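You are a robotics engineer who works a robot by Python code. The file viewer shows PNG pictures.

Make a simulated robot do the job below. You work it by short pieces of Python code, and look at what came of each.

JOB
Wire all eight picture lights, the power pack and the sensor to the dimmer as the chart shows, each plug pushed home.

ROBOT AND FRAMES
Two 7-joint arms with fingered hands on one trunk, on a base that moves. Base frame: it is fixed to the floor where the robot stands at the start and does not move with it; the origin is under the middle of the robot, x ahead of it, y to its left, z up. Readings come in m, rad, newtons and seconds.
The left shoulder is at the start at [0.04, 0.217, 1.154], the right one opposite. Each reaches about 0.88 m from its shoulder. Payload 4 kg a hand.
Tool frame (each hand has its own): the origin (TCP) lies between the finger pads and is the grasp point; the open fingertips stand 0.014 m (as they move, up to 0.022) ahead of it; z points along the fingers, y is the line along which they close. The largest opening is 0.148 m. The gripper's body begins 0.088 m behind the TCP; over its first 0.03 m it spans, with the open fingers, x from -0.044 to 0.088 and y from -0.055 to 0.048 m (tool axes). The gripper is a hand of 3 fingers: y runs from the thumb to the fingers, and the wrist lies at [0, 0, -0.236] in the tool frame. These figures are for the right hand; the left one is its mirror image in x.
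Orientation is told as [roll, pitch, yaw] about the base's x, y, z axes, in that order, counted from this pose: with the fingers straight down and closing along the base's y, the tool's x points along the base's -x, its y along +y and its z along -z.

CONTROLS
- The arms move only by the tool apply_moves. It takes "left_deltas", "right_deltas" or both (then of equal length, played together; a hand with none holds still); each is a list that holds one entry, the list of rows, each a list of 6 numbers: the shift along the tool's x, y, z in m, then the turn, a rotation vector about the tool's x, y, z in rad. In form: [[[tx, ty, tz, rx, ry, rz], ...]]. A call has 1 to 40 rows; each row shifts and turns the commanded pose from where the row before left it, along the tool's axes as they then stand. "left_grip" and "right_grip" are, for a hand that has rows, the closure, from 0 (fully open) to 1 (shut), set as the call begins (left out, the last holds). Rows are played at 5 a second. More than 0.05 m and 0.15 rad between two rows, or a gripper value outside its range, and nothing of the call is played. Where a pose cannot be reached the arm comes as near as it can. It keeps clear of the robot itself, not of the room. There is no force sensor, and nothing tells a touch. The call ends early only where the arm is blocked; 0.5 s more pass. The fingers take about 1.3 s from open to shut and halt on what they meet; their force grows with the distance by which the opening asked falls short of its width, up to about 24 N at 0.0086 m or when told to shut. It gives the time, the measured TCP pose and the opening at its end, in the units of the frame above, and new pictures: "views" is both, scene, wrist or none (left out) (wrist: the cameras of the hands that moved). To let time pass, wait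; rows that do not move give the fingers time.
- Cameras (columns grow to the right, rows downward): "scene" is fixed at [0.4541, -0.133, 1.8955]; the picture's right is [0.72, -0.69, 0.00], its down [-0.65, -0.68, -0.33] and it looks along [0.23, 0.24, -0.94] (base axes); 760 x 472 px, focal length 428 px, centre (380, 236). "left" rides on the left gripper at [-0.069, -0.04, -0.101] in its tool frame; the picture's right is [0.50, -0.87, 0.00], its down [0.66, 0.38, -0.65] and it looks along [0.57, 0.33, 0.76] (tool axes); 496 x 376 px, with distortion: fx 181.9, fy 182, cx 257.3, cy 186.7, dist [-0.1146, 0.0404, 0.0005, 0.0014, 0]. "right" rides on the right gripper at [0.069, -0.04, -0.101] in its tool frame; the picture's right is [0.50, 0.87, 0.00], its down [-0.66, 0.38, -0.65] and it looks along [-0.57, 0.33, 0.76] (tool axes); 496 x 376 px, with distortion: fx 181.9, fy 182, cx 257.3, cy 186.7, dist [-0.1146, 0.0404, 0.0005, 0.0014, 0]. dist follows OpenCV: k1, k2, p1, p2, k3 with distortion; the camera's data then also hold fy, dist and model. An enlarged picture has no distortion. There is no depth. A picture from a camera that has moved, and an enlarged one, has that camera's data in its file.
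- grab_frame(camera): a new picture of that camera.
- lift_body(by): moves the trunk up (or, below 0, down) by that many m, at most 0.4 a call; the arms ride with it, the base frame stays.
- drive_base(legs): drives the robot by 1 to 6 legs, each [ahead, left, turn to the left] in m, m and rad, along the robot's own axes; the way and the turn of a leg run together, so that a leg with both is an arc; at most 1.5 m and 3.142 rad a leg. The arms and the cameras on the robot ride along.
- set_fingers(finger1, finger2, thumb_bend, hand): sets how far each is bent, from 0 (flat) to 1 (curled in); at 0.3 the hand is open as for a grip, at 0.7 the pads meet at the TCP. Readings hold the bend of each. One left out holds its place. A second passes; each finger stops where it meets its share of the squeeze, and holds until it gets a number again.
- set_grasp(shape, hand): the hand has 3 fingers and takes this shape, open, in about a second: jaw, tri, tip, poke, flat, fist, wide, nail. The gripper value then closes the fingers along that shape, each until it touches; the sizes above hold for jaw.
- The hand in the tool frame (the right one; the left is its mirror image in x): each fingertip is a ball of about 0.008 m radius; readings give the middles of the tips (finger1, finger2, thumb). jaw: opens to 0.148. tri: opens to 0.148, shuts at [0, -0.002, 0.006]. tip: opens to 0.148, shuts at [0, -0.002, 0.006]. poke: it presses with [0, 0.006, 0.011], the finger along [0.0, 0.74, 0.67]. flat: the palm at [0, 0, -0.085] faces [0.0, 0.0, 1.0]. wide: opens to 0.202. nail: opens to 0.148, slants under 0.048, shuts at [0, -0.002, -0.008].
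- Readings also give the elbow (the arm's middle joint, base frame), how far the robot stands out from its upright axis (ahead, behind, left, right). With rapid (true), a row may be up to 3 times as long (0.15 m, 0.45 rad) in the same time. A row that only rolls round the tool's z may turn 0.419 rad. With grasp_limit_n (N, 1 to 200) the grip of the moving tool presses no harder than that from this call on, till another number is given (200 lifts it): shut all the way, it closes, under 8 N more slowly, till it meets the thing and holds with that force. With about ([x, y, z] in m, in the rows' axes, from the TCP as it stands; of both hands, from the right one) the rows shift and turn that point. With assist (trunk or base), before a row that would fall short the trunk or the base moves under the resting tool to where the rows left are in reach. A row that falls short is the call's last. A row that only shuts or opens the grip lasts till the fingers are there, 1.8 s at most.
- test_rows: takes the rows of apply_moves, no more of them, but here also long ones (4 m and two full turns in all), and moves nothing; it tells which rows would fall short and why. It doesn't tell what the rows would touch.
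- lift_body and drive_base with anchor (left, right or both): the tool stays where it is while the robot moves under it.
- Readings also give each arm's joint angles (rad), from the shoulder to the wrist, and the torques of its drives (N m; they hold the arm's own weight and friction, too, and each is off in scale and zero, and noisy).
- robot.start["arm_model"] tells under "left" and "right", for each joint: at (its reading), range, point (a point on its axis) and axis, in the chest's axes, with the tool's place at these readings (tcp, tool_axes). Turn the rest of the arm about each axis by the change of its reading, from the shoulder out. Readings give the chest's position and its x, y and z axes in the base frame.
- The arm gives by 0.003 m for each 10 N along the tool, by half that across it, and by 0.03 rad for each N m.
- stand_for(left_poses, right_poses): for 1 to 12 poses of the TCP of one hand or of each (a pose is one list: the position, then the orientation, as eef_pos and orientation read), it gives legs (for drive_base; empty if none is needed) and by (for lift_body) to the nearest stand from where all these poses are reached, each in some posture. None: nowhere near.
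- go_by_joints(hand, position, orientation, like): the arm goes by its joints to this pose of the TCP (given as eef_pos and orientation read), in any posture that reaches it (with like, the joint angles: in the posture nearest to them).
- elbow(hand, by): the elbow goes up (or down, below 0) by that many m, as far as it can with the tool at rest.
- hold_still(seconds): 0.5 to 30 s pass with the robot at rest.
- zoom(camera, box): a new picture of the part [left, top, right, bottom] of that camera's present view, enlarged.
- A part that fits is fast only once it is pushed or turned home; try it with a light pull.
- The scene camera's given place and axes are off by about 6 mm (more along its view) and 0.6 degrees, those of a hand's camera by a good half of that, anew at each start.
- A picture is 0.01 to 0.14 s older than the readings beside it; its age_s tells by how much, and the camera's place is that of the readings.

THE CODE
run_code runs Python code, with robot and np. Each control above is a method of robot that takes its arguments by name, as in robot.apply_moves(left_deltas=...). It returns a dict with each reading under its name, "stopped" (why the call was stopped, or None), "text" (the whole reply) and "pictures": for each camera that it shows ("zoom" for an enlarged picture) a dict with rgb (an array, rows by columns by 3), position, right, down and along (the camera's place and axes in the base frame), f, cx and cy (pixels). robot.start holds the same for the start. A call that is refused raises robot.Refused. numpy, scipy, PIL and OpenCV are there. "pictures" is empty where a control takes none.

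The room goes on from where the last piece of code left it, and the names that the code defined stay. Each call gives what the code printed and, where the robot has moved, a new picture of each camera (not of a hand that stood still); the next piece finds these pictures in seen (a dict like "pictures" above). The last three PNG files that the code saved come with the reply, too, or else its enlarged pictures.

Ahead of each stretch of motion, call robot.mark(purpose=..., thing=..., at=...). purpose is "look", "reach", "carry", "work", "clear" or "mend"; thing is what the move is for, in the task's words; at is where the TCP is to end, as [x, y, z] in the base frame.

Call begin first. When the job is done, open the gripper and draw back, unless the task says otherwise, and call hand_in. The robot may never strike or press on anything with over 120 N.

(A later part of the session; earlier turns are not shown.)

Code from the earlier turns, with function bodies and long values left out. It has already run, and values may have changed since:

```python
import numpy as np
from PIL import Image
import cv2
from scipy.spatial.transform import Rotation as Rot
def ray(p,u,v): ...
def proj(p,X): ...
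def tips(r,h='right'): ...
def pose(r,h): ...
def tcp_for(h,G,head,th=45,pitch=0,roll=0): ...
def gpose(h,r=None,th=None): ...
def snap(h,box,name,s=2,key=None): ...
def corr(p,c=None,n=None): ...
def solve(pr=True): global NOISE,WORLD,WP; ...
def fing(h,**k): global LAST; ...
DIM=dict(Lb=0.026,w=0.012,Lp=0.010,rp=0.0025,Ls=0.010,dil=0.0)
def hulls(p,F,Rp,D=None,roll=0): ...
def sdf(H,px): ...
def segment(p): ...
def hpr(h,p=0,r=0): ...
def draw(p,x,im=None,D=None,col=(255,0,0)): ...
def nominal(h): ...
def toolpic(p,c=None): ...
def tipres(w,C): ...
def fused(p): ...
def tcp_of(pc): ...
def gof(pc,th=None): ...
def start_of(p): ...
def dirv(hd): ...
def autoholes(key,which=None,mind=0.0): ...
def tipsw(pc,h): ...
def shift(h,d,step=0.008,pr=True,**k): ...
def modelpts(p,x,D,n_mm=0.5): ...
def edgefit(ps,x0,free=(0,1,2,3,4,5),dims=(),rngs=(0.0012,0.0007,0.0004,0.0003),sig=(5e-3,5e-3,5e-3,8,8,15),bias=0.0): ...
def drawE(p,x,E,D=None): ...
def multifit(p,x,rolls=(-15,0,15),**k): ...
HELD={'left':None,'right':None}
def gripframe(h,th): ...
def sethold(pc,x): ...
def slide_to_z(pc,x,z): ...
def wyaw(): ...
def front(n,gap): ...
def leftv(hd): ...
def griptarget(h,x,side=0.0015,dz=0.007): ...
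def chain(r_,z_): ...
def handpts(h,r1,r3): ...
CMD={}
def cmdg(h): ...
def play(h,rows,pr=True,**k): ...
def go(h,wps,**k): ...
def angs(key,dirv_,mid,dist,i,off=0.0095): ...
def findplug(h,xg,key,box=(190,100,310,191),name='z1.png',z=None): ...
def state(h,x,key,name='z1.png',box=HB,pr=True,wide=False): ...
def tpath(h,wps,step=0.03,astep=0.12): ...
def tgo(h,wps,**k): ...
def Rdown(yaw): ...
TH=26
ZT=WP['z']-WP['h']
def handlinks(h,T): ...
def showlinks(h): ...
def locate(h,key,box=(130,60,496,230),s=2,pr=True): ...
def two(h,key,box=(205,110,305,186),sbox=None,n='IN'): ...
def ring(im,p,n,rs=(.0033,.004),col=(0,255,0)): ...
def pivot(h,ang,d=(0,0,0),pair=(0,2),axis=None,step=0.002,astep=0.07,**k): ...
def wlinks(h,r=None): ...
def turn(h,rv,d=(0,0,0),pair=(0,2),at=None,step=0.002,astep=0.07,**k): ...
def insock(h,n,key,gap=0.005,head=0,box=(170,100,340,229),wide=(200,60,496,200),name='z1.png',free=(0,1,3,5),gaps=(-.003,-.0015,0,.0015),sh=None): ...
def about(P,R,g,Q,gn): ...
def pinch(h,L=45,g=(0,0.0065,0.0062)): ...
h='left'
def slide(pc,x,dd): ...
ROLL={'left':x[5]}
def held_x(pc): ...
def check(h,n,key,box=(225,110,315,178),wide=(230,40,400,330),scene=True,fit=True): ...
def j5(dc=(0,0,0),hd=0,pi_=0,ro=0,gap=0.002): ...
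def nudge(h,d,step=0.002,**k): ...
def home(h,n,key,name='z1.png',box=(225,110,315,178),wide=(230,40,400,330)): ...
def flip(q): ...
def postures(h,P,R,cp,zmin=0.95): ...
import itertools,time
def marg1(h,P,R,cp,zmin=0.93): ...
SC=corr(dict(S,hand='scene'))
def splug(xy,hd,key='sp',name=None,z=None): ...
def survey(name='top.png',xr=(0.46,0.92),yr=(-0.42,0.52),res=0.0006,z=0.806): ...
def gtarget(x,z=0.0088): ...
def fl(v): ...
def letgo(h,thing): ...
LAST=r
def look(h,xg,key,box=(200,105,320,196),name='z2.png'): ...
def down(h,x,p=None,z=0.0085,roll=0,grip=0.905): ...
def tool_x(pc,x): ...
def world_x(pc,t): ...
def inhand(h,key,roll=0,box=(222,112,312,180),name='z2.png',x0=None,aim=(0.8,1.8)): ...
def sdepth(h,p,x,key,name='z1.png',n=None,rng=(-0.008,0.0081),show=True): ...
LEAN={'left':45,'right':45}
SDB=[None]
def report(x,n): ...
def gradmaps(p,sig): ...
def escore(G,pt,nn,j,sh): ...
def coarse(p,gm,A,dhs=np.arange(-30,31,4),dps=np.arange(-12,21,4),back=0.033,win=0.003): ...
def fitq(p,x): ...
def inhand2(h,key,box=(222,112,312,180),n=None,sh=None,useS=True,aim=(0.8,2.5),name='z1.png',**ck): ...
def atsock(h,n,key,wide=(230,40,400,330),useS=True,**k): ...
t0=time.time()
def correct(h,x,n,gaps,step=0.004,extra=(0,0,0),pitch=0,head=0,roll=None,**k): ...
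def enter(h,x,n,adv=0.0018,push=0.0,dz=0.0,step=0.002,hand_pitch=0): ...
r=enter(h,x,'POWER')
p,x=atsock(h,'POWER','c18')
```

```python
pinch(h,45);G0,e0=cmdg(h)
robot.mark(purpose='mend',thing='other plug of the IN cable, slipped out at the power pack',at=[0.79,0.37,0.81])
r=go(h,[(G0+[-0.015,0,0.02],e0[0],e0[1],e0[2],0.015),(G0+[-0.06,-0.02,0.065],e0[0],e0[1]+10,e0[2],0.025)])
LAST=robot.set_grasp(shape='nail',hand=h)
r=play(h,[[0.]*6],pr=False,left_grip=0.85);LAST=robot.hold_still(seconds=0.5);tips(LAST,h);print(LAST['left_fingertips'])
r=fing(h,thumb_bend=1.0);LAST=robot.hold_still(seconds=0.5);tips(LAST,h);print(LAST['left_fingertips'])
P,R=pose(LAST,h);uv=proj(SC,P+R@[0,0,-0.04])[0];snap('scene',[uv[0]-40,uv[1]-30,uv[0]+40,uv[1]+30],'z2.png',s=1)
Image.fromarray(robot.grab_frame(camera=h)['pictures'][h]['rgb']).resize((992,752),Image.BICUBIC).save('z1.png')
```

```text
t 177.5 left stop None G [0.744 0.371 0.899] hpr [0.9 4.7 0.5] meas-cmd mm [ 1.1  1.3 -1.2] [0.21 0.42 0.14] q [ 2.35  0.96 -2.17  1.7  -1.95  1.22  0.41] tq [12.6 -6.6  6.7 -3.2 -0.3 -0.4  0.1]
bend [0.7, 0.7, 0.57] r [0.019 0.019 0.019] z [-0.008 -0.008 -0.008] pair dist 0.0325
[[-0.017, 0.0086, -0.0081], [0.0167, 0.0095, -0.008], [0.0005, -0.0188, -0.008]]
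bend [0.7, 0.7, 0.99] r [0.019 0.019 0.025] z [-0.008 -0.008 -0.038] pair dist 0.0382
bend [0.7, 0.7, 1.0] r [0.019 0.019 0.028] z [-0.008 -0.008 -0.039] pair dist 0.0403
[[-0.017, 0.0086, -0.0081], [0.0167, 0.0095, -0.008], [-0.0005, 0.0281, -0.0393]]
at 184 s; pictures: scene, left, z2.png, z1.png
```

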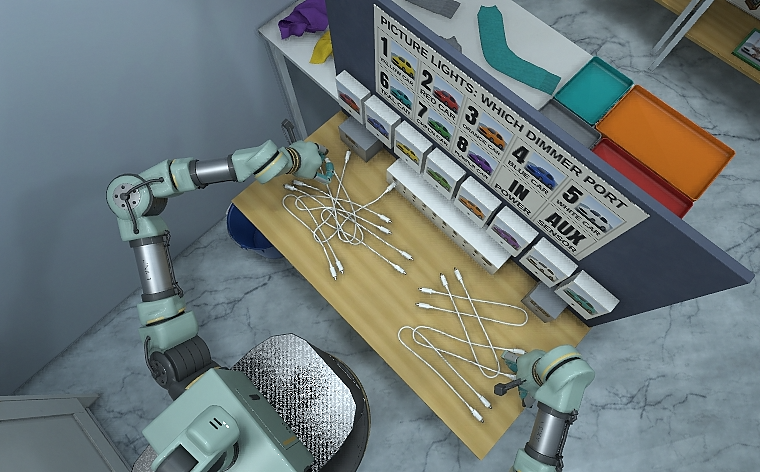

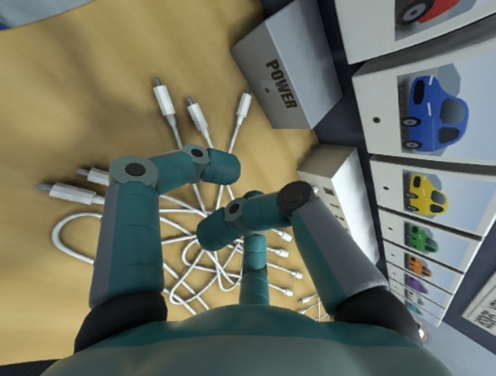

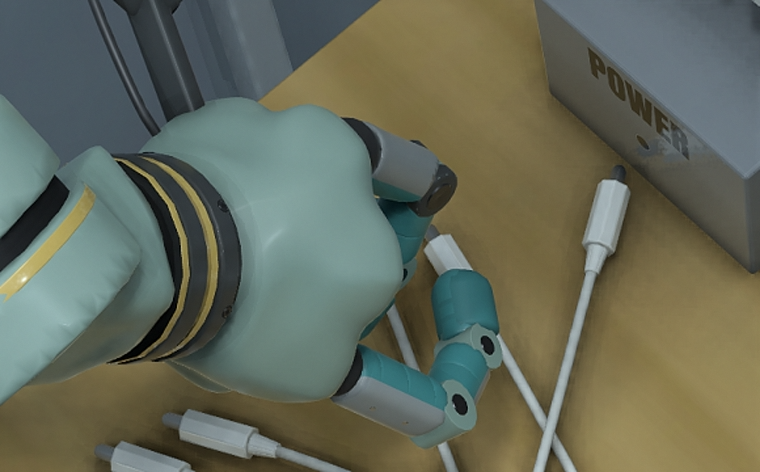

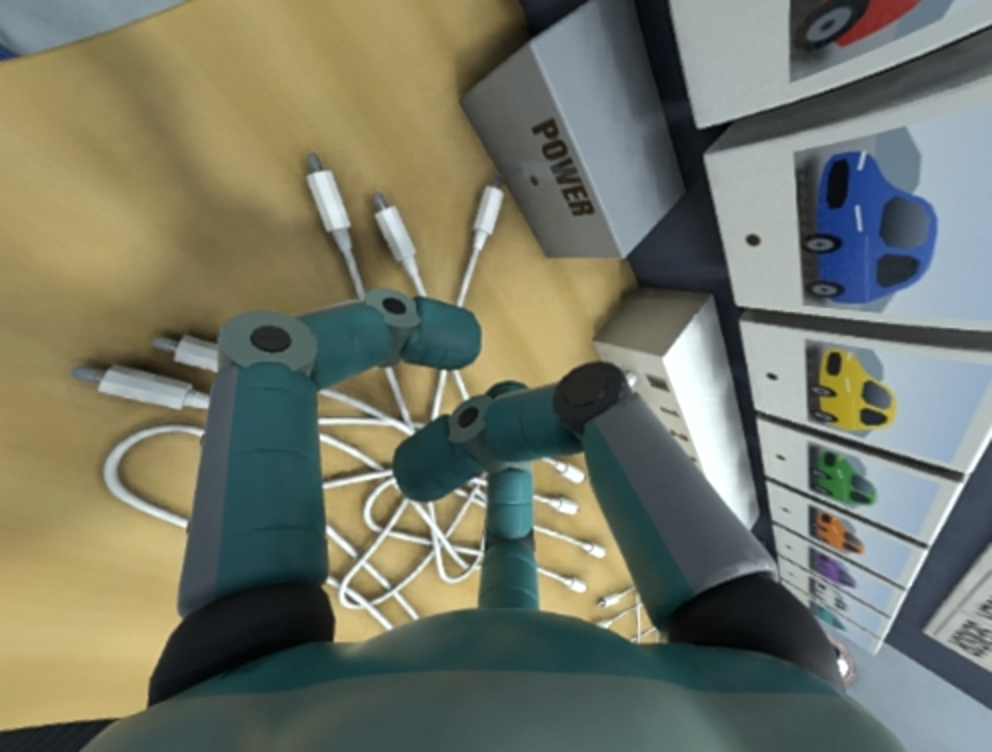

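```python
p=snap(h,(160,120,330,249),None,s=2,key='tk');pt=toolpic(p)
def onpl(pt,u,v,n,off):
    o,d=ray(pt,u,v);n=np.array(n,float);return o+d*(off-o@n)/(d@n)
def u2(u,v):return proj(pt,ray(toolpic(dict(robot.grab_frame(camera=h)['pictures'][h],hand=h)),u,v)[0]+0.1*ray(toolpic(dict(robot.grab_frame(camera=h)['pictures'][h],hand=h)),u,v)[1])[0]
g=dict(robot.grab_frame(camera=h)['pictures'][h],hand=h);gt=toolpic(g)
print('thumb knuckle',onpl(gt,294,198,(1,0,0),-0.0105),'distal',onpl(gt,234.5,208.5,(1,0,0),-0.0095))
n1=np.array([-.5,-.866,0]);print('f1 mid',onpl(gt,134,168.5,n1,0.0105),'distal',onpl(gt,196.5,153,n1,0.0095))
im=p['rgb'].copy()
for sgn,L,col in((1,30,(255,0,0)),(-1,33,(255,255,0))):
    t=np.radians(L);f=np.array([0,sgn*np.cos(t),np.sin(t)]);up=np.array([0,sgn*np.sin(t),-np.cos(t)]);A=np.stack([f,np.cross(up,f),up],1)
    F=np.array([0,0.003,-0.011])+0.027*f-0.002*up
    for P in hulls(pt,F,A,DIM,0):cv2.polylines(im,[P.astype(np.int32)],True,col,1)
Image.fromarray(im).save('z1.png')
```

```text
thumb knuckle [-0.011 -0.026 -0.045] distal [-0.01   0.005 -0.036]
f1 mid [-0.054  0.019 -0.045] distal [-0.038  0.011 -0.018]
at 184 s; pictures: z1.png
```

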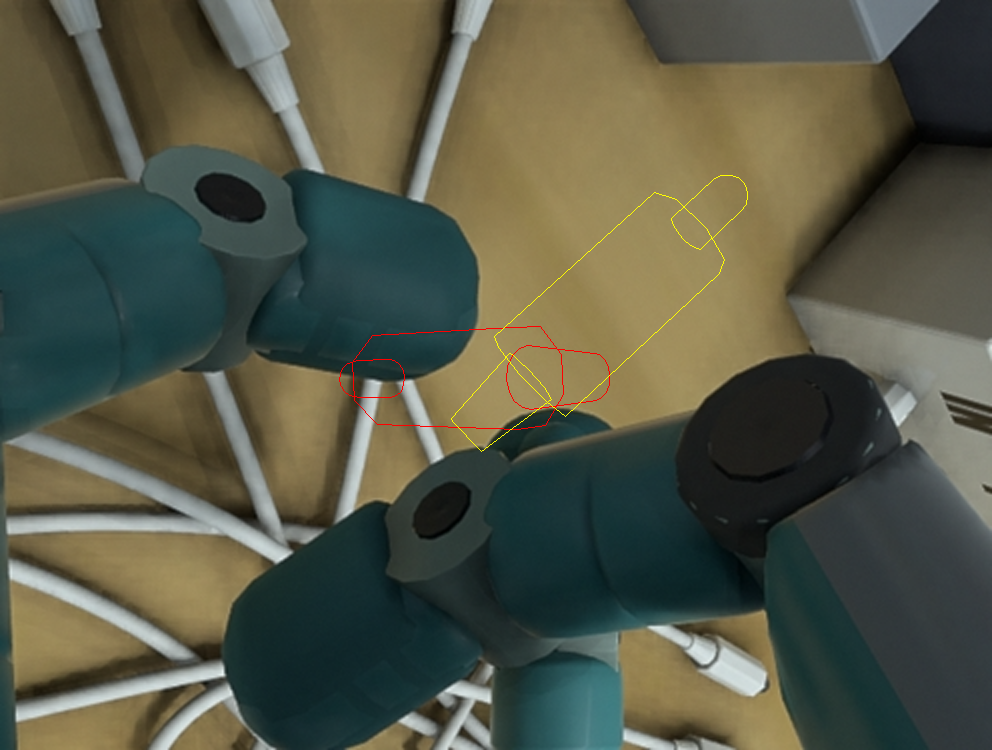

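```python
TV=survey(xr=(0.62,0.88),yr=(0.15,0.52),res=0.0003)
xC,im=splug((0.828,0.385),28,name='z2.png')
```

```text
scene plug [0.8297, 0.3935, 0.8074, 33.4969, 0.0, 3.5832] (0.5, [136])
at 184 s; pictures: top.png, z2.png
```

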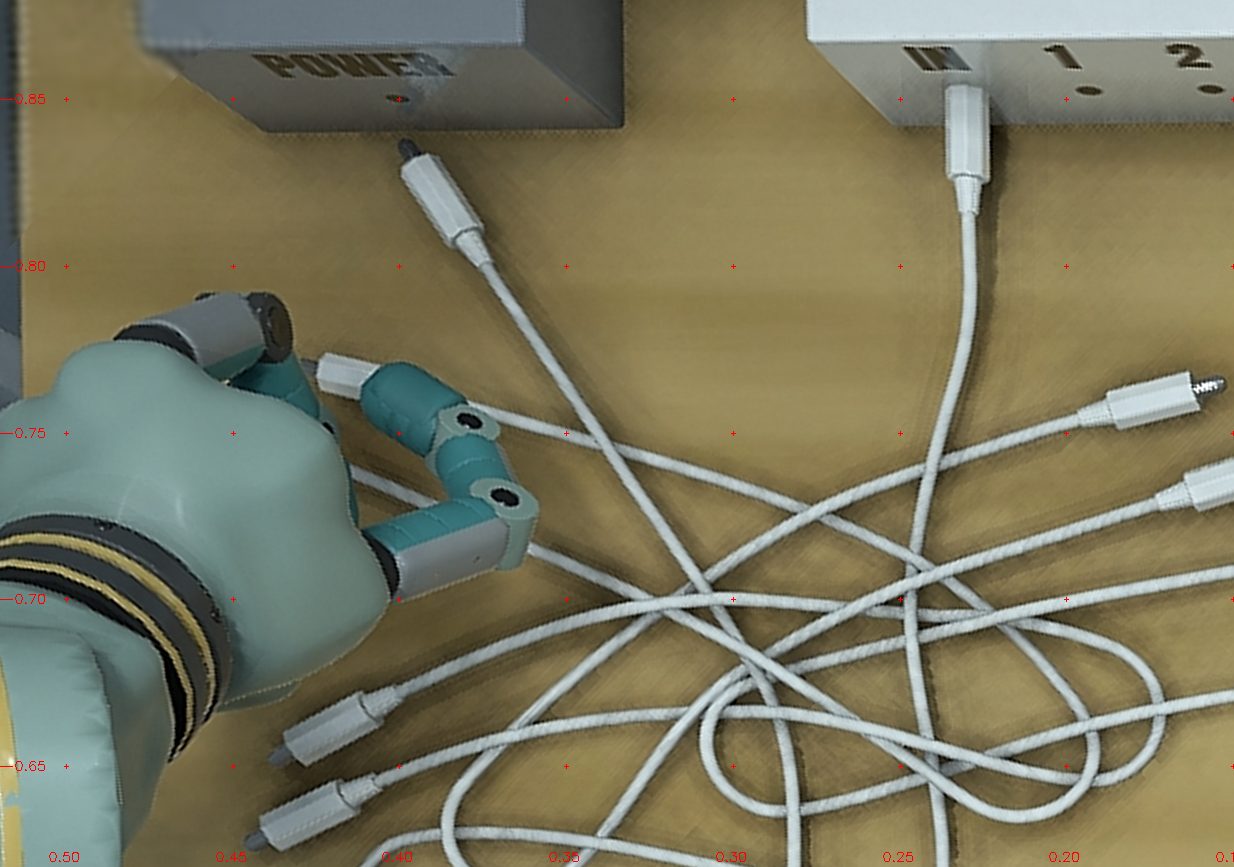

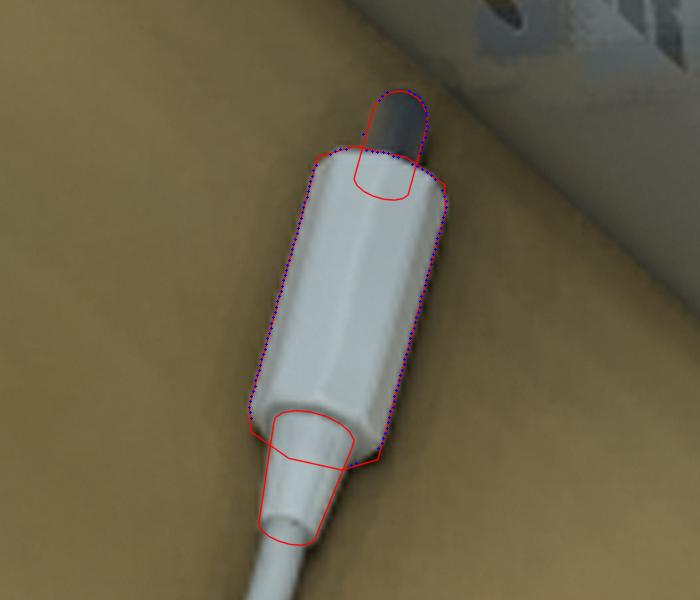

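```python
def nailY(h,L=25):
    LEAN[h]=L;pinch(h,L,g=(0,0.0074,-0.0093))
GBK=0.0275
nailY(h);G=gtarget(xC,0.0083)
robot.mark(purpose='reach',thing='other plug of the IN cable',at=fl(tcp_for(h,G,xC[3],TH)[0]))
r=go(h,[(G-0.012*dirv(xC[3])+[0,0,0.035],xC[3],0,0,0.02),(G-0.003*dirv(xC[3])+[0,0,0.016],xC[3],0,0,0.008)])
p,x=look(h,xC,'d1',box=(215,105,335,196),name='z1.png');print(((tipsw(p,h)-x[:3])@hpr(x[3],x[4])*1000).round(1).tolist())
```

```text
t 186.2 left stop None G [0.804 0.376 0.823] hpr [33.6  0.2  0.2] meas-cmd mm [ 0.  -0.4 -2.6] [0.09 0.19 0.17] q [ 2.05  0.6  -2.2   1.12 -1.85  1.44  0.63] tq [18.2 -1.7  5.2 -3.1 -0.4 -0.4  0.2]
hand plug [0.83, 0.3947, 0.8074, 33.64, 0.0, 10.2767] (0.11, [151]) vs guess [0.4 1.2 0.  0.1 0.  0. ]
[[-32.4, 16.9, 14.3], [-33.2, -16.8, 13.7], [-63.6, 0.1, 36.2]]
at 186 s; pictures: scene, left, z1.png
```

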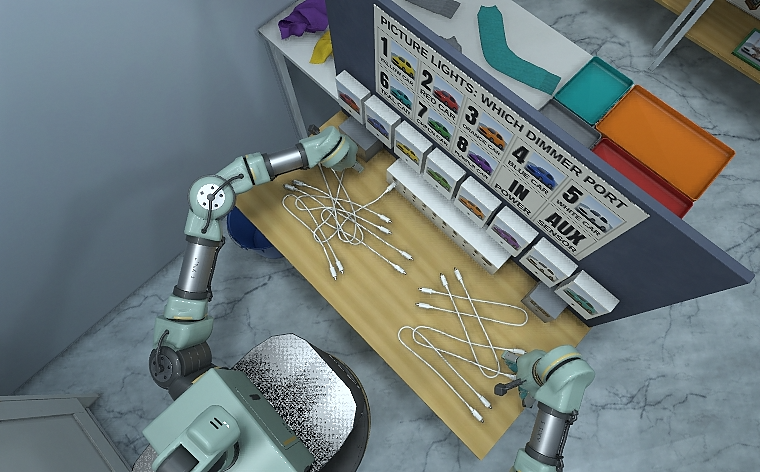

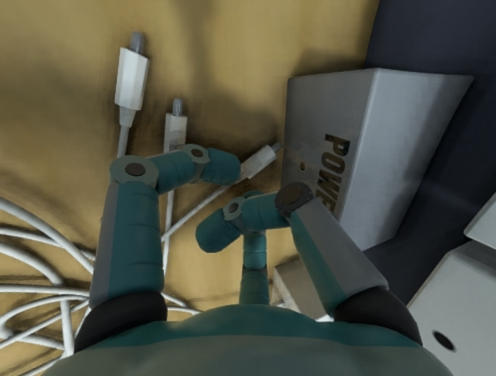

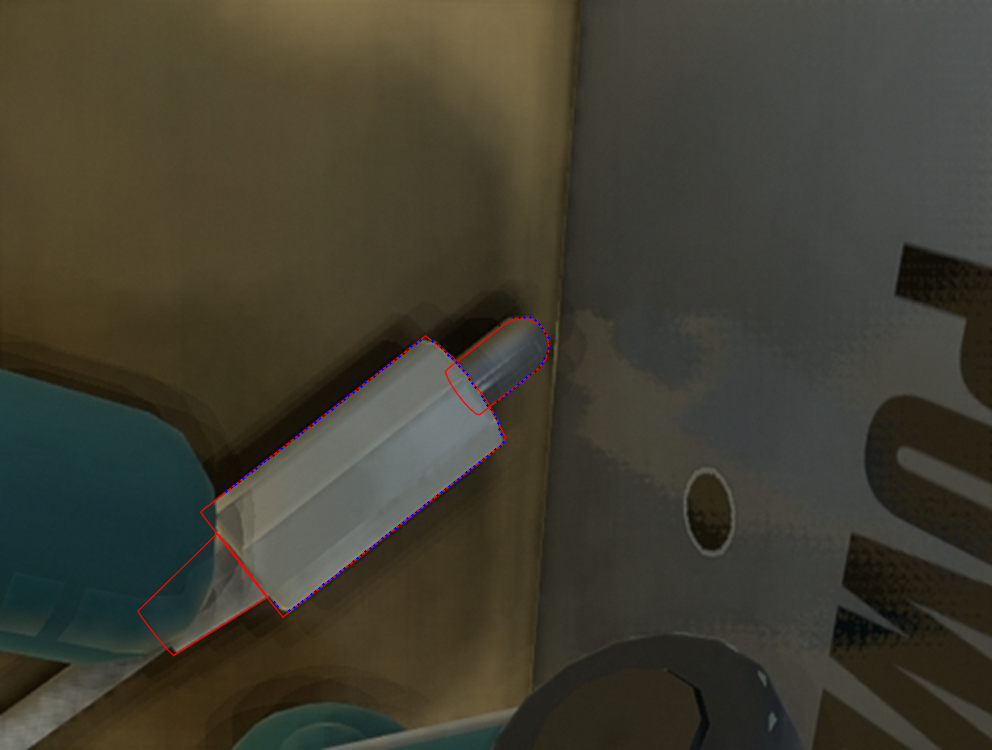

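```python
def down(h,x,p,z=0.0083,roll=0,**k):
    Gc,ec=cmdg(h);Gm,em=gof(p);off=0.8*(Gc-Gm);eo=ec-em;G=gtarget(x,z)+off;a=(x[3]+eo[0],eo[1],roll+eo[2])
    t0=np.array(LAST[h+'_joint torques']);r=go(h,[(G+[0,0,0.005],*a,0.006),(G,*a,0.002)],**k);print('dtq',(np.array(r[h+'_joint torques'])-t0).round(1),r[h+'_fingertips'][:2]);return r
def tipsin(h,p,x):
    t=((tipsw(p,h)-x[:3])@hpr(x[3],x[4])*1000)[:2];print('tips in plug frame',t.round(1).tolist());return t
r=down(h,x,p)
p,x=look(h,x,'d2',box=(215,105,335,196),name='z1.png');t=tipsin(h,p,x)
```

```text
t 187.6 left stop None G [0.807 0.379 0.812] hpr [33.4  0.3  0.5] meas-cmd mm [-0.1 -0.1  0.8] [-0.17  0.49  0.63] q [ 2.02  0.6  -2.2   1.1  -1.86  1.42  0.62] tq [15.9 -1.8  4.4 -3.   0.   0.1  0.2]
dtq [-2.3 -0.1 -0.8  0.1  0.4  0.5  0. ] [[-0.0154, 0.0074, -0.0085], [0.0167, 0.0095, -0.008]]
hand plug [0.8301, 0.3946, 0.8074, 33.5298, 0.0, 6.1604] (0.11, [142]) vs guess [ 0.1 -0.1  0.  -0.1  0.  -0. ]
tips in plug frame [[-26.9, 15.4, 3.5], [-28.7, -16.7, 1.9]]
at 188 s; pictures: scene, left, z1.png
```

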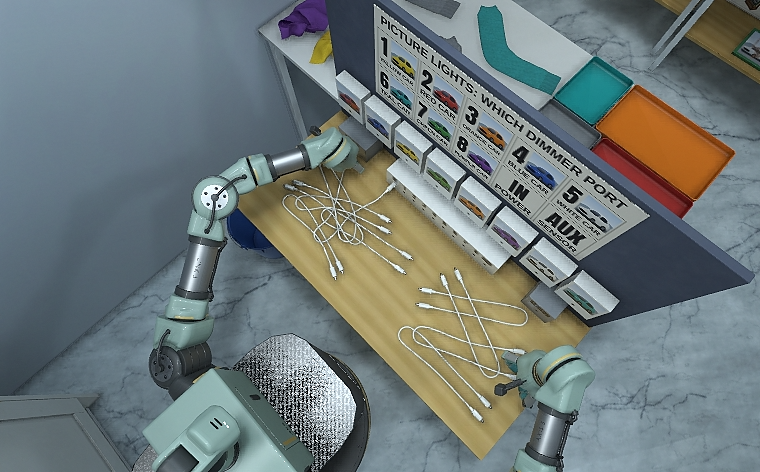

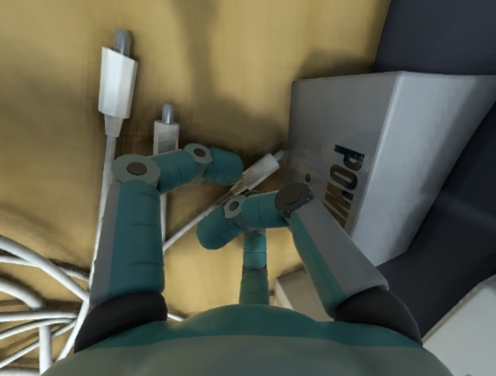

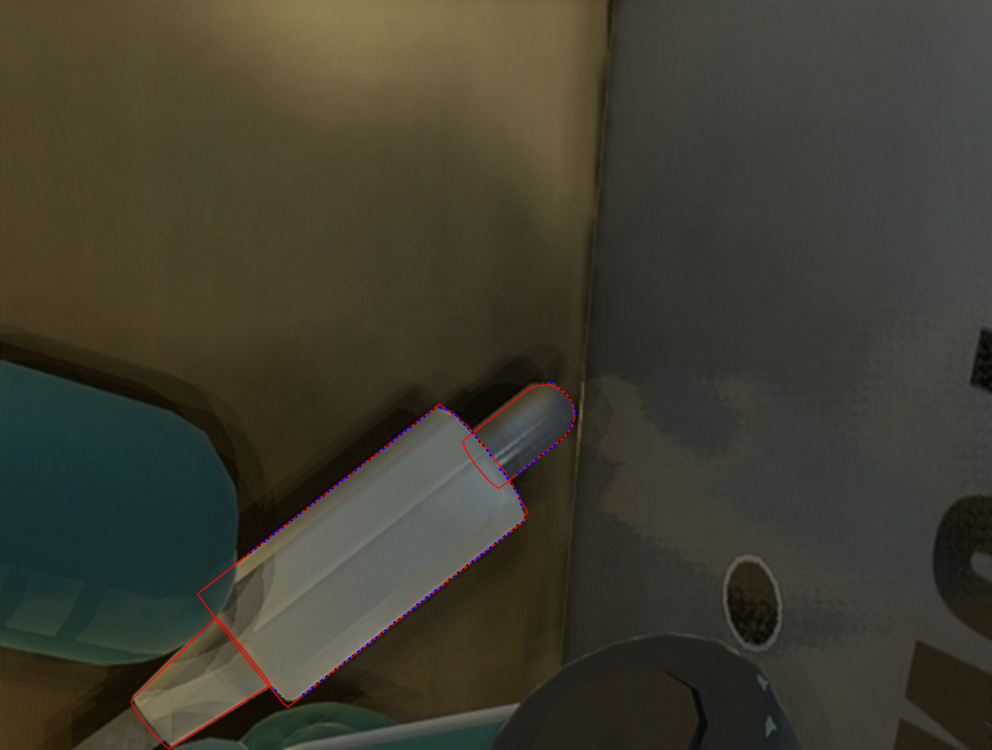

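```python
r=fing(h,finger1=0.92,finger2=0.92);print(r['left_fingertips'],r['left_joint torques'])
def inhand2(h,key,box=(225,125,315,193),n=None,sh=None,useS=True,aim=(-27.5,0.5,2.5),name='z1.png',**ck):
    """plug in the hand, from the hand camera and the scene camera together"""
    if h=='right':box=(496-box[2]+18,box[1],496-box[0]+18,box[3])
    p=fused(snap(h,box,None,s=2,key=key))
    if sh is not None:p['position']=p['position']+sh
    Tw=tipsw(p,h);gm=(Tw[0]+Tw[1])/2;P,R=tcp_of(p)
    t=np.radians(LEAN[h]);f=np.array([0,-np.cos(t),np.sin(t)]);up=np.array([0,-np.sin(t),-np.cos(t)]);A=R@np.stack([f,np.cross(up,f),up],1)
    ck=dict(dict(back=-aim[0]*1e-3,dhs=np.arange(-20,21,4),dps=np.arange(-12,17,4),win=0.004),**ck)
    C=coarse(p,gm,A,**ck);R_=[]
    for c in C[:3]:
        for ro in(0,15,30):
            x_=c[3].copy();x_[5]=ro;a=edgefit(p,x_,sig=(1.5e-3,1.5e-3,1.5e-3,4,4,25),rngs=(0.0009,0.0006,0.0004,0.0003));R_.append((fitq(p,a[0]),a))
    q,(x,D,e,E)=max(R_,key=lambda a:a[0]);ims=[]
    W=hpr(x[3],x[4]);v=x[:3]-p['position'];v/=np.linalg.norm(v);m=(gm-x[:3])@W;vv=v@W;s=1 if h=='left' else -1
    w=np.array([.1,1,.6]);dd=(w*(m-np.array([aim[0],s*aim[1],aim[2]])*1e-3))@(w*vv)/((w*vv)@(w*vv));xg=slide(p,x,dd);print('score',round(q),'mono tips mid',(m*1e3).round(1),'grip slide',round(dd*1e3,1),end=' ')
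    if useS:
        x1,im=sdepth(h,p,xg,key+'s',name=None,n=n,rng=(-0.005,0.0051));b=SDB[0]
        x,D,e,E=edgefit([p,b],x1,sig=(1e-3,1e-3,1e-3,3,3,20),rngs=(0.0007,0.0004,0.0003))
        im=drawE(b,x,E[1]);c=proj(b,x[:3])[0].astype(int)
        if n:ring(im,b,n)
        im=im[max(0,c[1]-330):c[1]+380,max(0,c[0]-520):c[0]+330];ims=[cv2.resize(im,(int(im.shape[1]*560/im.shape[0]),560),interpolation=cv2.INTER_AREA)]
    else:x=slide(p,x,dd*MONO[0]+MONO[1])
    im=drawE(p,x,E[0])
    if n:ring(im,p,n)
    ims=[cv2.resize(im,(740,560),interpolation=cv2.INTER_AREA)]+ims;Image.fromarray(np.hstack(ims)).save(name)
    W=hpr(x[3],x[4]);rel=Rot.from_matrix(A.T@W).as_euler('ZYX',degrees=True)
    print('in hand: yaw,pitch',rel[:2].round(1),'fit',e[:2],'tips',(((Tw-x[:3])@W)*1000).round(1).tolist()[:2],'F z',round((x[2]-ZT)*1e3,1))
    Wn=A@hpr(rel[0],rel[1]);HELD[h]=(R.T@(x[:3]-P),R.T@Wn);ROLL[h]=Rot.from_matrix(Wn.T@hpr(x[3],x[4],x[5])).as_rotvec(degrees=True)[0]
    return p,x
MONO=[0.5,0.0]
p,x=inhand2(h,'d3',useS=False)
```

```text
bend [0.74, 0.73, 1.0] r [0.01  0.009 0.028] z [-0.009 -0.006 -0.038] pair dist 0.0389
[[-0.0095, 0.0041, -0.0091], [0.009, 0.0029, -0.0061], [0.0003, 0.0278, -0.0383]] [18.24, -1.96, 5.07, -3.81, -0.81, -0.99, 0.15]
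score 1951 mono tips mid [-31.1   1.1   2.6] grip slide -0.7 in hand: yaw,pitch [ 6.5 -3.5] fit (0.18, [156]) tips [[-31.1, 10.3, 3.4], [-31.0, -8.4, 1.1]] F z 7.6
at 189 s; pictures: scene, z1.png
```

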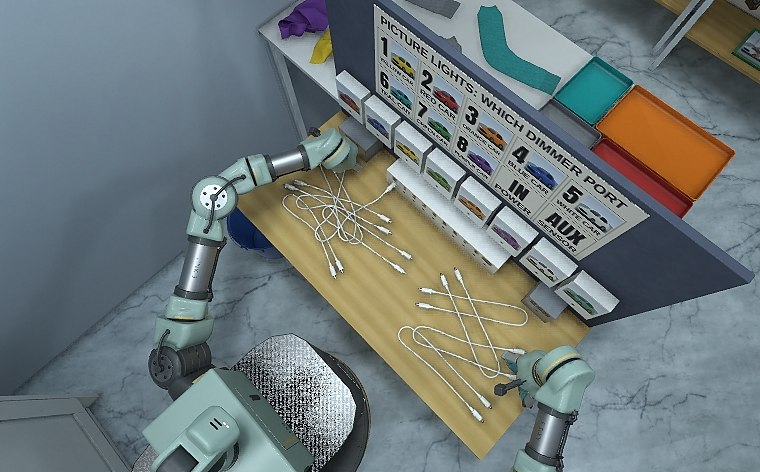

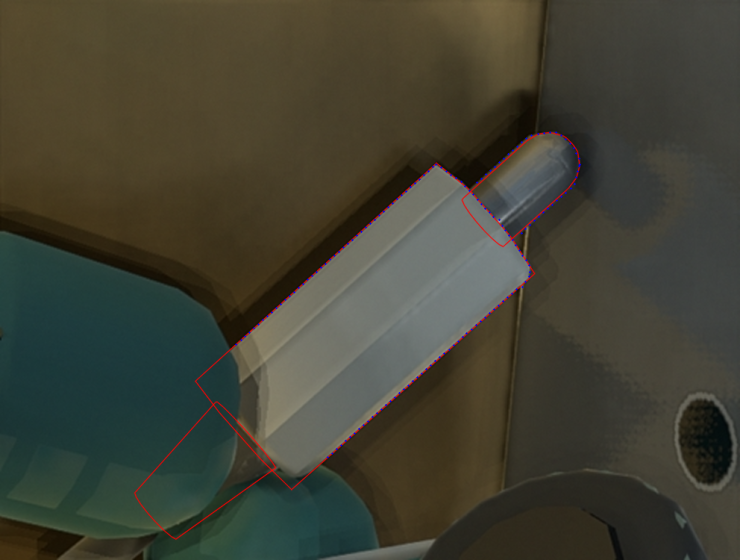

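```python
Gc,ec=cmdg(h)
robot.mark(purpose='carry',thing='other plug of the IN cable to the power pack',at=fl(front('POWER',0.008)-[0.03,0,0]))
r=go(h,[(Gc+[-0.004,-0.001,0.004],*ec,0.003),(Gc+[-0.008,-0.003,0.019],ec[0]-8,ec[1]+2,ec[2],0.005)],astep=0.05);print(r['left_fingertips'])
AIM=(-31.5,0.8,2.0)
p,x=atsock(h,'POWER','d4',useS=False,aim=AIM)
uv=proj(SC,x[:3])[0];snap('scene',[uv[0]-30,uv[1]-15,uv[0]+20,uv[1]+20],'z2.png',s=1);
```

```text
t 190.6 left stop None G [0.827 0.398 0.83 ] hpr [32.3 -1.7 -0.3] meas-cmd mm [-0.6 -0.4 -0.7] [ 0.26  0.   -0.07] q [ 2.07  0.65 -2.17  1.14 -1.81  1.43  0.46] tq [17.8 -2.6  5.5 -3.5 -0.2 -0.4  0.1]
[[-0.0094, 0.0032, -0.0092], [0.0084, 0.002, -0.0071], [-0.0001, 0.0287, -0.0411]]
holes ['1', 'blue', 'POWER'] shift mm [-0.2  0.9 -0.5] cost 5.0
own hole off [ 0.1  0.4 -0.1]
score 2069 mono tips mid [-31.7  -0.5   1.2] grip slide 1.8 in hand: yaw,pitch [3.1 0.6] fit (0.17, [153]) tips [[-32.4, 8.9, 2.6], [-31.4, -9.0, 1.3]] F z 26.5
tip-socket [-6.4 13.5 -1.2] F-socket [-14.6   9.   -0.8] head,pitch 28.2 2.5
at 191 s; pictures: scene, left, z1.png, z2.png
```

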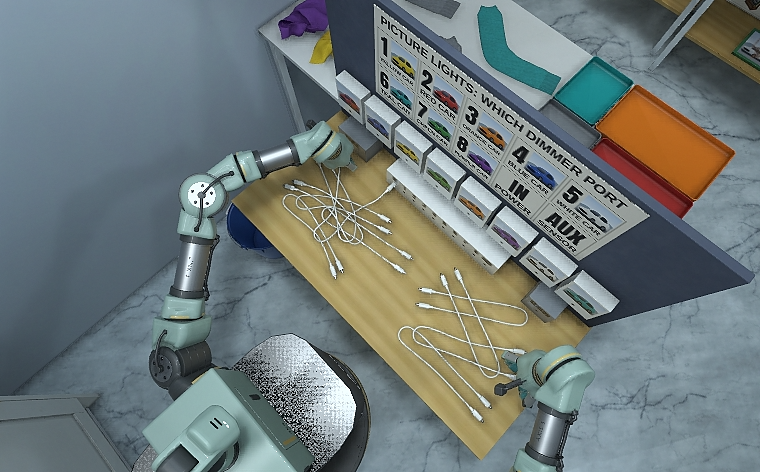

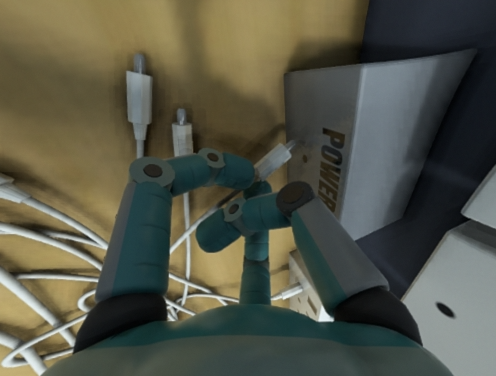

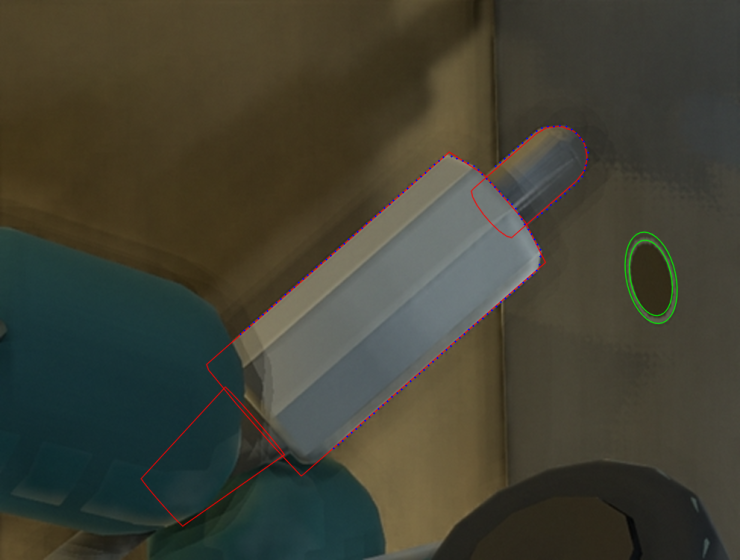

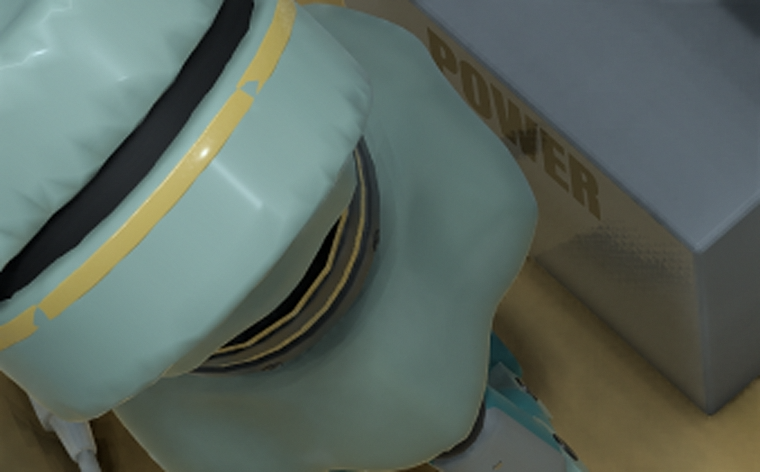

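```python
r=correct(h,x,'POWER',0.0035,head=0,pitch=0,astep=0.09,step=0.006,roll=0);print(r['left_fingertips'])
p,x=atsock(h,'POWER','d5',useS=False,aim=AIM)
uv=proj(SC,x[:3])[0];snap('scene',[uv[0]-30,uv[1]-15,uv[0]+20,uv[1]+20],'z2.png',s=1);
```

```text
t 192.4 left stop None G [0.831 0.389 0.829] hpr [ 0.5  0.2 -0.2] meas-cmd mm [ 0.1 -0.3 -1.8] [ 0.04  0.26 -0.19] q [ 2.04  0.77 -2.08  1.17 -1.7   1.32 -0.07] tq [17.9 -2.5  6.1 -3.  -0.2 -0.4  0.1]
[[-0.0094, 0.0032, -0.0092], [0.0084, 0.002, -0.0071], [-0.0001, 0.0287, -0.0411]]
holes ['yellow', 'green'] shift mm [ 0.3  0.1 -0.4] cost 0.8
score 2271 mono tips mid [-31.8  -0.3   1.4] grip slide 1.5 in hand: yaw,pitch [3.7 0.6] fit (0.16, [153]) tips [[-32.4, 9.0, 2.7], [-31.6, -8.9, 1.3]] F z 27.1
tip-socket [-1.6 -0.1 -0.2] F-socket [-10.9  -0.2  -0.2] head,pitch 0.4 0.2
at 192 s; pictures: scene, left, z1.png, z2.png
```

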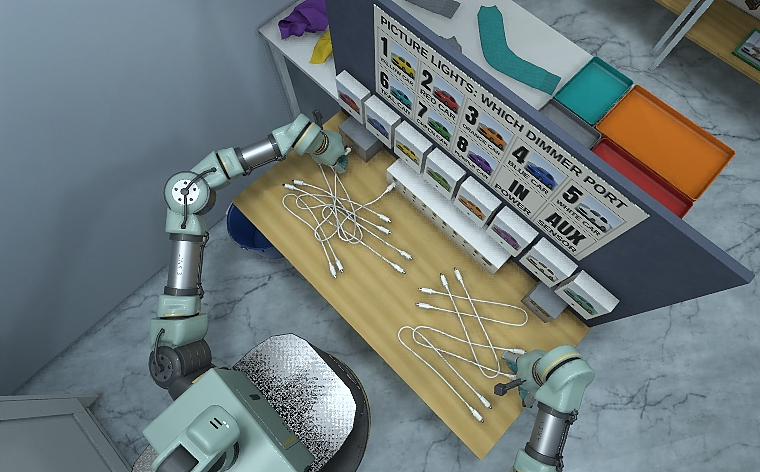

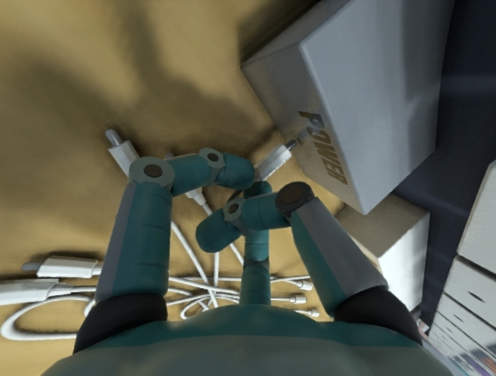

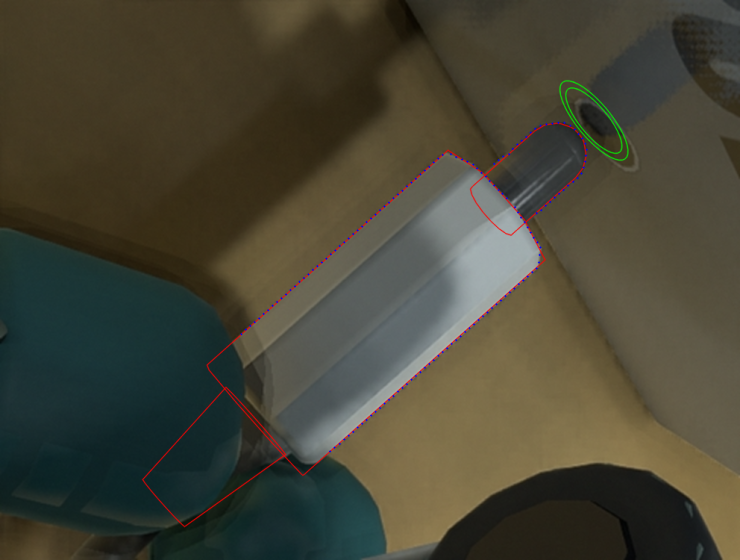

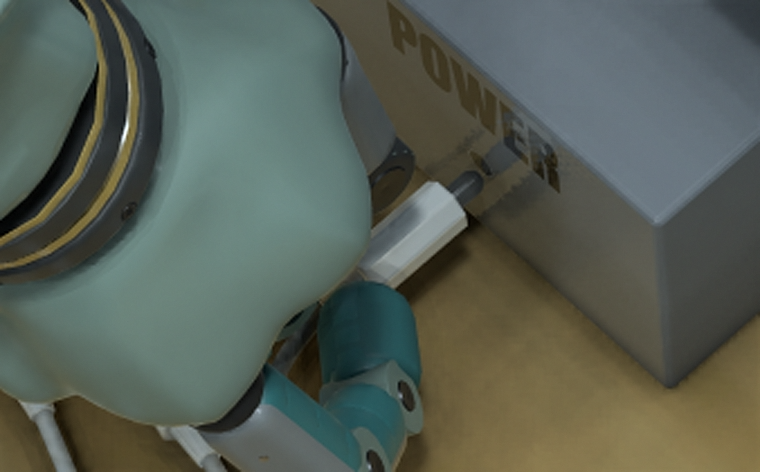

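```python
def holefit(p,n,x=None,win=0.0025):
    """shift of the camera (across its ray) that puts socket n where the picture shows it"""
    X=WORLD[n];dz=(X-p['position'])@p['along'];mpp=dz/p['f'];G=gradmaps(p,max(1.2,0.00012/mpp));a=np.linspace(0,2*np.pi,60,endpoint=False);W=hpr(wyaw())
    s=np.arange(-win,win,0.0001)/mpp;sh=np.stack(np.meshgrid(s,s),-1).reshape(-1,2);tot=0
    H=hulls(p,x[:3],hpr(x[3],x[4]),DIM,x[5]) if x is not None else None
    for rr,w in((0.0033,1),(0.004,0.5)):
        pt=proj(p,X+rr*np.stack([0*a,np.cos(a),np.sin(a)],1)@W.T);t=np.roll(pt,-1,0)-np.roll(pt,1,0);nn=np.stack([t[:,1],-t[:,0]],1);nn/=np.linalg.norm(nn,axis=1)[:,None];nn*=np.sign(((pt-pt.mean(0))*nn).sum(1))[:,None]
        q=np.rint(pt[None]+sh[:,None]-.5).astype(int);Hh,Ww=G.shape[:2];g=G[np.clip(q[...,1],0,Hh-1),np.clip(q[...,0],0,Ww-1)];gl=g[...,0]*nn[:,0]+g[...,1]*nn[:,1]
        v=np.clip(gl,-2,8) if w==1 else np.clip(np.abs(gl),0,5)
        if H is not None:
            m=np.zeros((Hh,Ww),np.uint8)
            for P_ in H[:2]:cv2.fillPoly(m,[P_.astype(np.int32)],1)
            m=cv2.dilate(m,np.ones((7,7),np.uint8));v=v*(1-m[np.clip(q[...,1],0,Hh-1),np.clip(q[...,0],0,Ww-1)])
        tot=tot+w*v.sum(1)
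    i=tot.argmax();e=-(sh[i,0]*np.array(p['right'])+sh[i,1]*np.array(p['down']))*mpp
    return e,float(tot[i])
def atsock(h,n,key,wide=(230,40,400,330),useS=True,aim=None,box=(235,115,325,183),**k):
    if h=='right':wide=(496-wide[2]+18,wide[1],496-wide[0]+18,wide[3])
    sh,q=locate(h,key+'w',box=wide,pr=False)
    p,x=inhand2(h,key,n=n,sh=sh,useS=False,aim=aim or AIM,box=box,name='tmp.png',**k)
    e,sc=holefit(p,n,x);print('locate',(sh*1e3).round(1),'hole',(e*1e3).round(1),round(sc),end=' ')
    if sc>60:p['position']=p['position']+e;x[:3]+=e
    ims=[]
    uv=proj(SC,x[:3])[0];b=corr(snap('scene',[uv[0]-20,uv[1]-12,uv[0]+16,uv[1]+14],None,s=2,key=key+'s'))
    es,ss=holefit(b,n,x,win=0.0018);print('scene hole',(es*1e3).round(1),round(ss),end=' ')
    if ss>60:b['position']=b['position']+es
    G=gradmaps(b,2.5);ds=np.arange(-0.004,0.0041,0.0002);S_=[]
    for dd in ds:
        (pt,nn,j),m=modelpts(b,slide(p,x,dd),DIM);S_.append(escore(G,pt,nn,j,np.zeros((1,2)))[0])
    i=int(np.argmax(S_));print('scene slide',round(ds[i]*1e3,1),'score',round(S_[i]),round(np.median(S_)))
    if useS and S_[i]>350 and S_[i]>2*np.median(S_) and 0<i<len(ds)-1:x=slide(p,x,ds[i]);print('(scene used)',end=' ')
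    im=ring(draw(b,x),b,n);c=proj(b,x[:3])[0].astype(int);im=im[max(0,c[1]-330):c[1]+380,max(0,c[0]-520):c[0]+330]
    Image.fromarray(np.hstack([cv2.resize(ring(draw(p,x),p,n),(740,560),interpolation=cv2.INTER_AREA),cv2.resize(im,(int(im.shape[1]*560/im.shape[0]),560),interpolation=cv2.INTER_AREA)])).save('z1.png')
    import os;os.remove('tmp.png')
    report(x,n);return p,x
p,x=atsock(h,'POWER','d5')
```

```text
score 2255 mono tips mid [-31.8  -0.3   1.3] grip slide 1.5 in hand: yaw,pitch [3.6 0.7] fit (0.18, [154]) tips [[-32.4, 9.0, 2.6], [-31.6, -8.9, 1.3]] F z 27.1
locate [ 0.3  0.1 -0.4] hole [-0.   1.2 -0.8] 525 scene hole [0.3 0.3 0.1] 359 scene slide 2.6 score 1859 481
(scene used) tip-socket [-1.  -0.3 -3.3] F-socket [-10.3  -0.3  -3.2] head,pitch 0.3 0.3
at 192 s; pictures: z1.png
```

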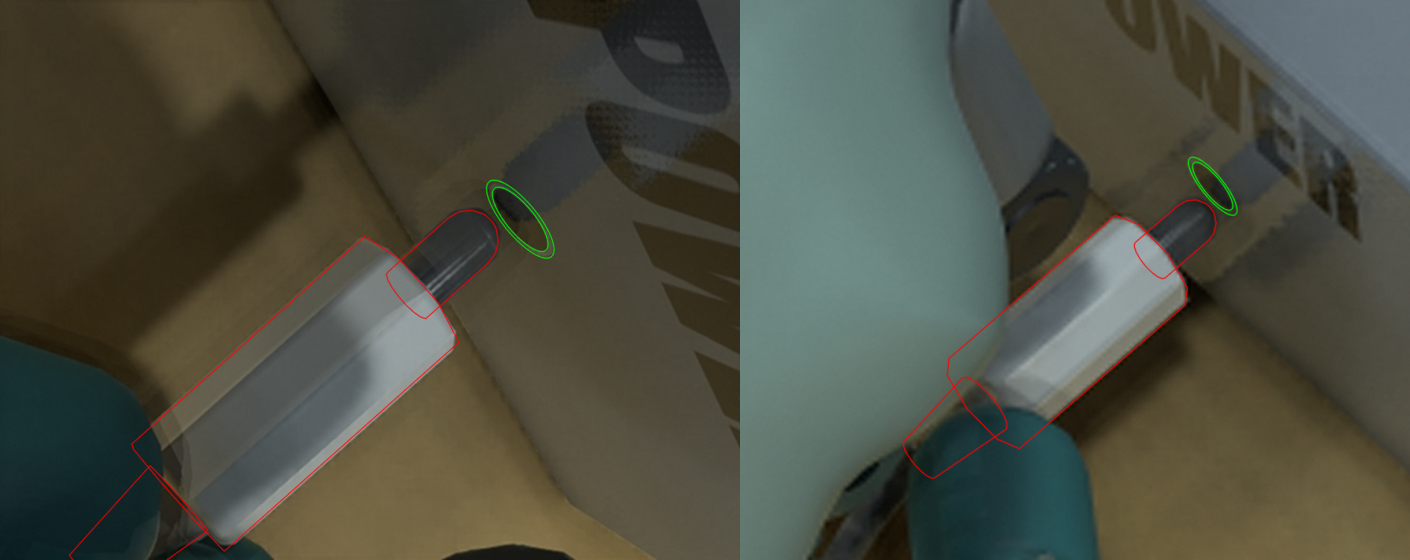

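```python
robot.mark(purpose='work',thing='plug into the power pack',at=fl(front('POWER',-0.009)-[0.03,0,0]))
r=correct(h,x,'POWER',0.0012,step=0.002);print(r['left_fingertips'])
p,x=atsock(h,'POWER','d6')
```

```text
t 193.1 left stop None G [0.832 0.389 0.832] hpr [0.6 0.1 0.1] meas-cmd mm [ 0.9 -0.5 -1.8] [-0.1   0.33  0.14] q [ 2.04  0.77 -2.08  1.17 -1.7   1.32 -0.08] tq [17.8 -2.7  5.7 -2.6 -0.3 -0.6  0.1]
[[-0.0094, 0.0032, -0.0092], [0.0084, 0.002, -0.0071], [-0.0001, 0.0287, -0.0411]]
score 2288 mono tips mid [-31.8  -0.3   1.4] grip slide 1.5 in hand: yaw,pitch [3.7 0.5] fit (0.18, [155]) tips [[-32.4, 9.0, 2.7], [-31.6, -8.9, 1.3]] F z 30.7
locate [-0.3 -0.1  0.4] hole [ 0.1  1.  -0.7] 411 scene hole [0.3 0.2 0.1] 248 scene slide 3.0 score 1861 489
(scene used) tip-socket [-1.  -0.6  0.2] F-socket [-10.3  -0.6   0.2] head,pitch -0.0 -0.1
at 193 s; pictures: scene, left, z1.png
```

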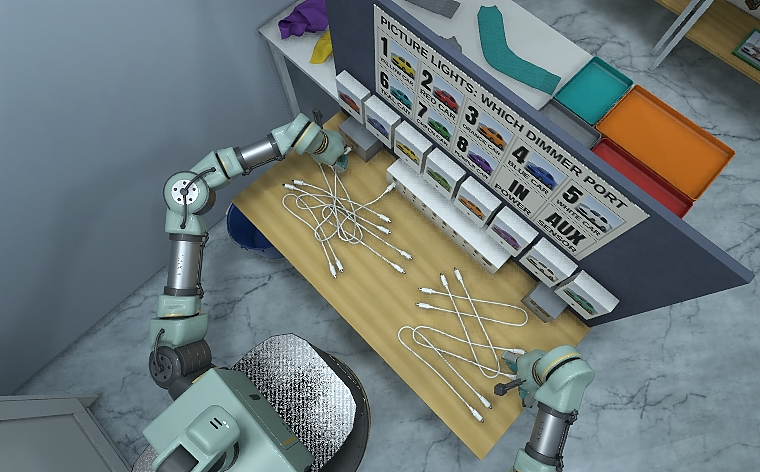

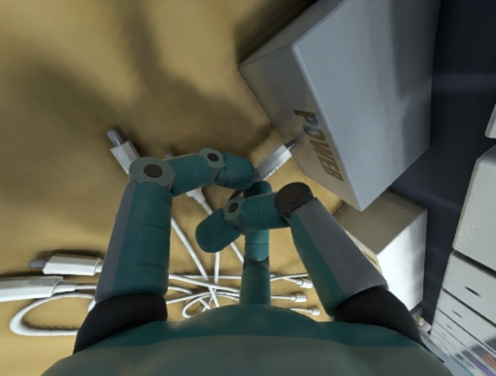

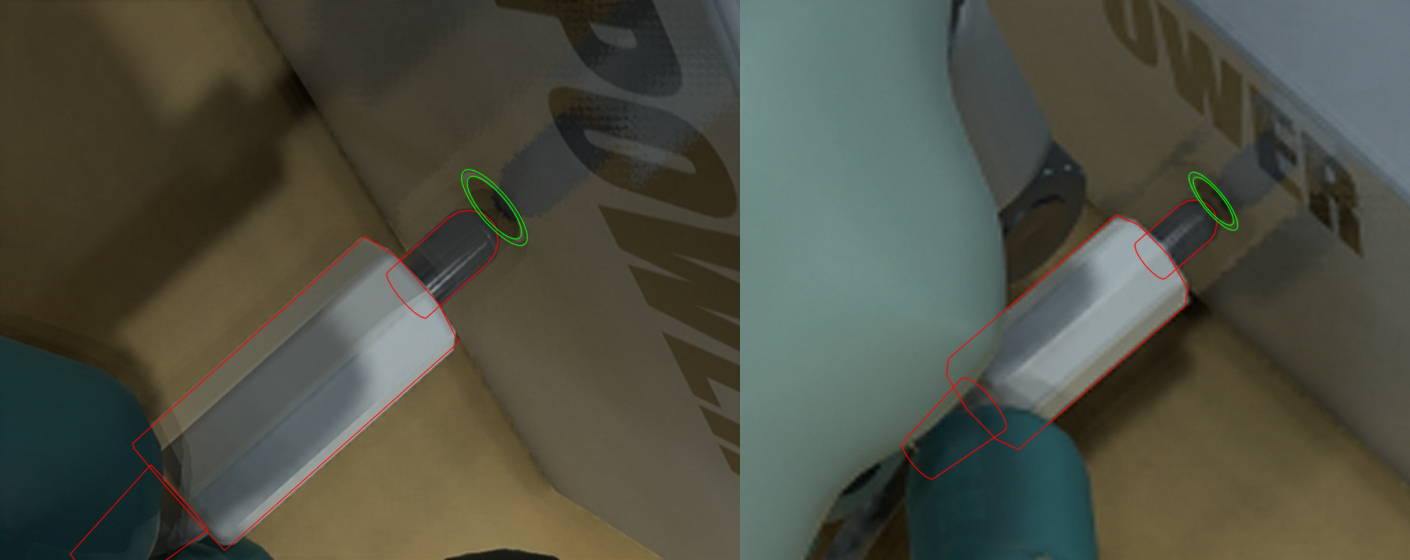

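```python
r=correct(h,x,'POWER',[-0.001,-0.0115],step=0.0025);print(r['left_fingertips'])
def seat(h,n,key,name='z1.png',box=(235,115,325,183),wide=(230,40,400,330)):
    """close-ups of a plug in its socket; the dots mark the body's front when flush"""
    if h=='right':wide=(496-wide[2]+18,wide[1],496-wide[0]+18,wide[3]);box=(496-box[2]+18,box[1],496-box[0]+18,box[3])
    p=fused(snap(h,box,None,s=2,key=key));p['position']=p['position']+HOFF.get(h,0)
    def mark(q):
        im=q['rgb'].copy();a=np.linspace(0,6.3,40)
        for u in proj(q,WORLD[n]+0.0061*np.stack([0*a,np.cos(a),np.sin(a)],1)):cv2.circle(im,tuple((u).astype(int)),1,(255,0,0),-1)
        return im
    uv=proj(SC,WORLD[n])[0];b=corr(snap('scene',[uv[0]-14,uv[1]-9,uv[0]+10,uv[1]+12],None,s=1,key=key+'s'))
    Image.fromarray(np.hstack([cv2.resize(mark(p),(624,472),interpolation=cv2.INTER_AREA),mark(b)])).save(name)
HOFF={'left':np.array([0,0.001,-0.0005])}
seat(h,'POWER','d7')
```

```text
t 194.7 left stop None G [0.84  0.39  0.832] hpr [ 0.8  0.  -0. ] meas-cmd mm [-2.9 -0.9 -1.4] [ 0.07  0.37 -0.02] q [ 2.02  0.74 -2.07  1.1  -1.68  1.32 -0.12] tq [17.9 -4.6  6.8 -4.1 -0.6 -2.   0.1]
[[-0.0096, 0.0057, -0.0094], [0.009, 0.0038, -0.0059], [-0.0001, 0.0287, -0.0411]]
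at 195 s; pictures: scene, left, z1.png
```

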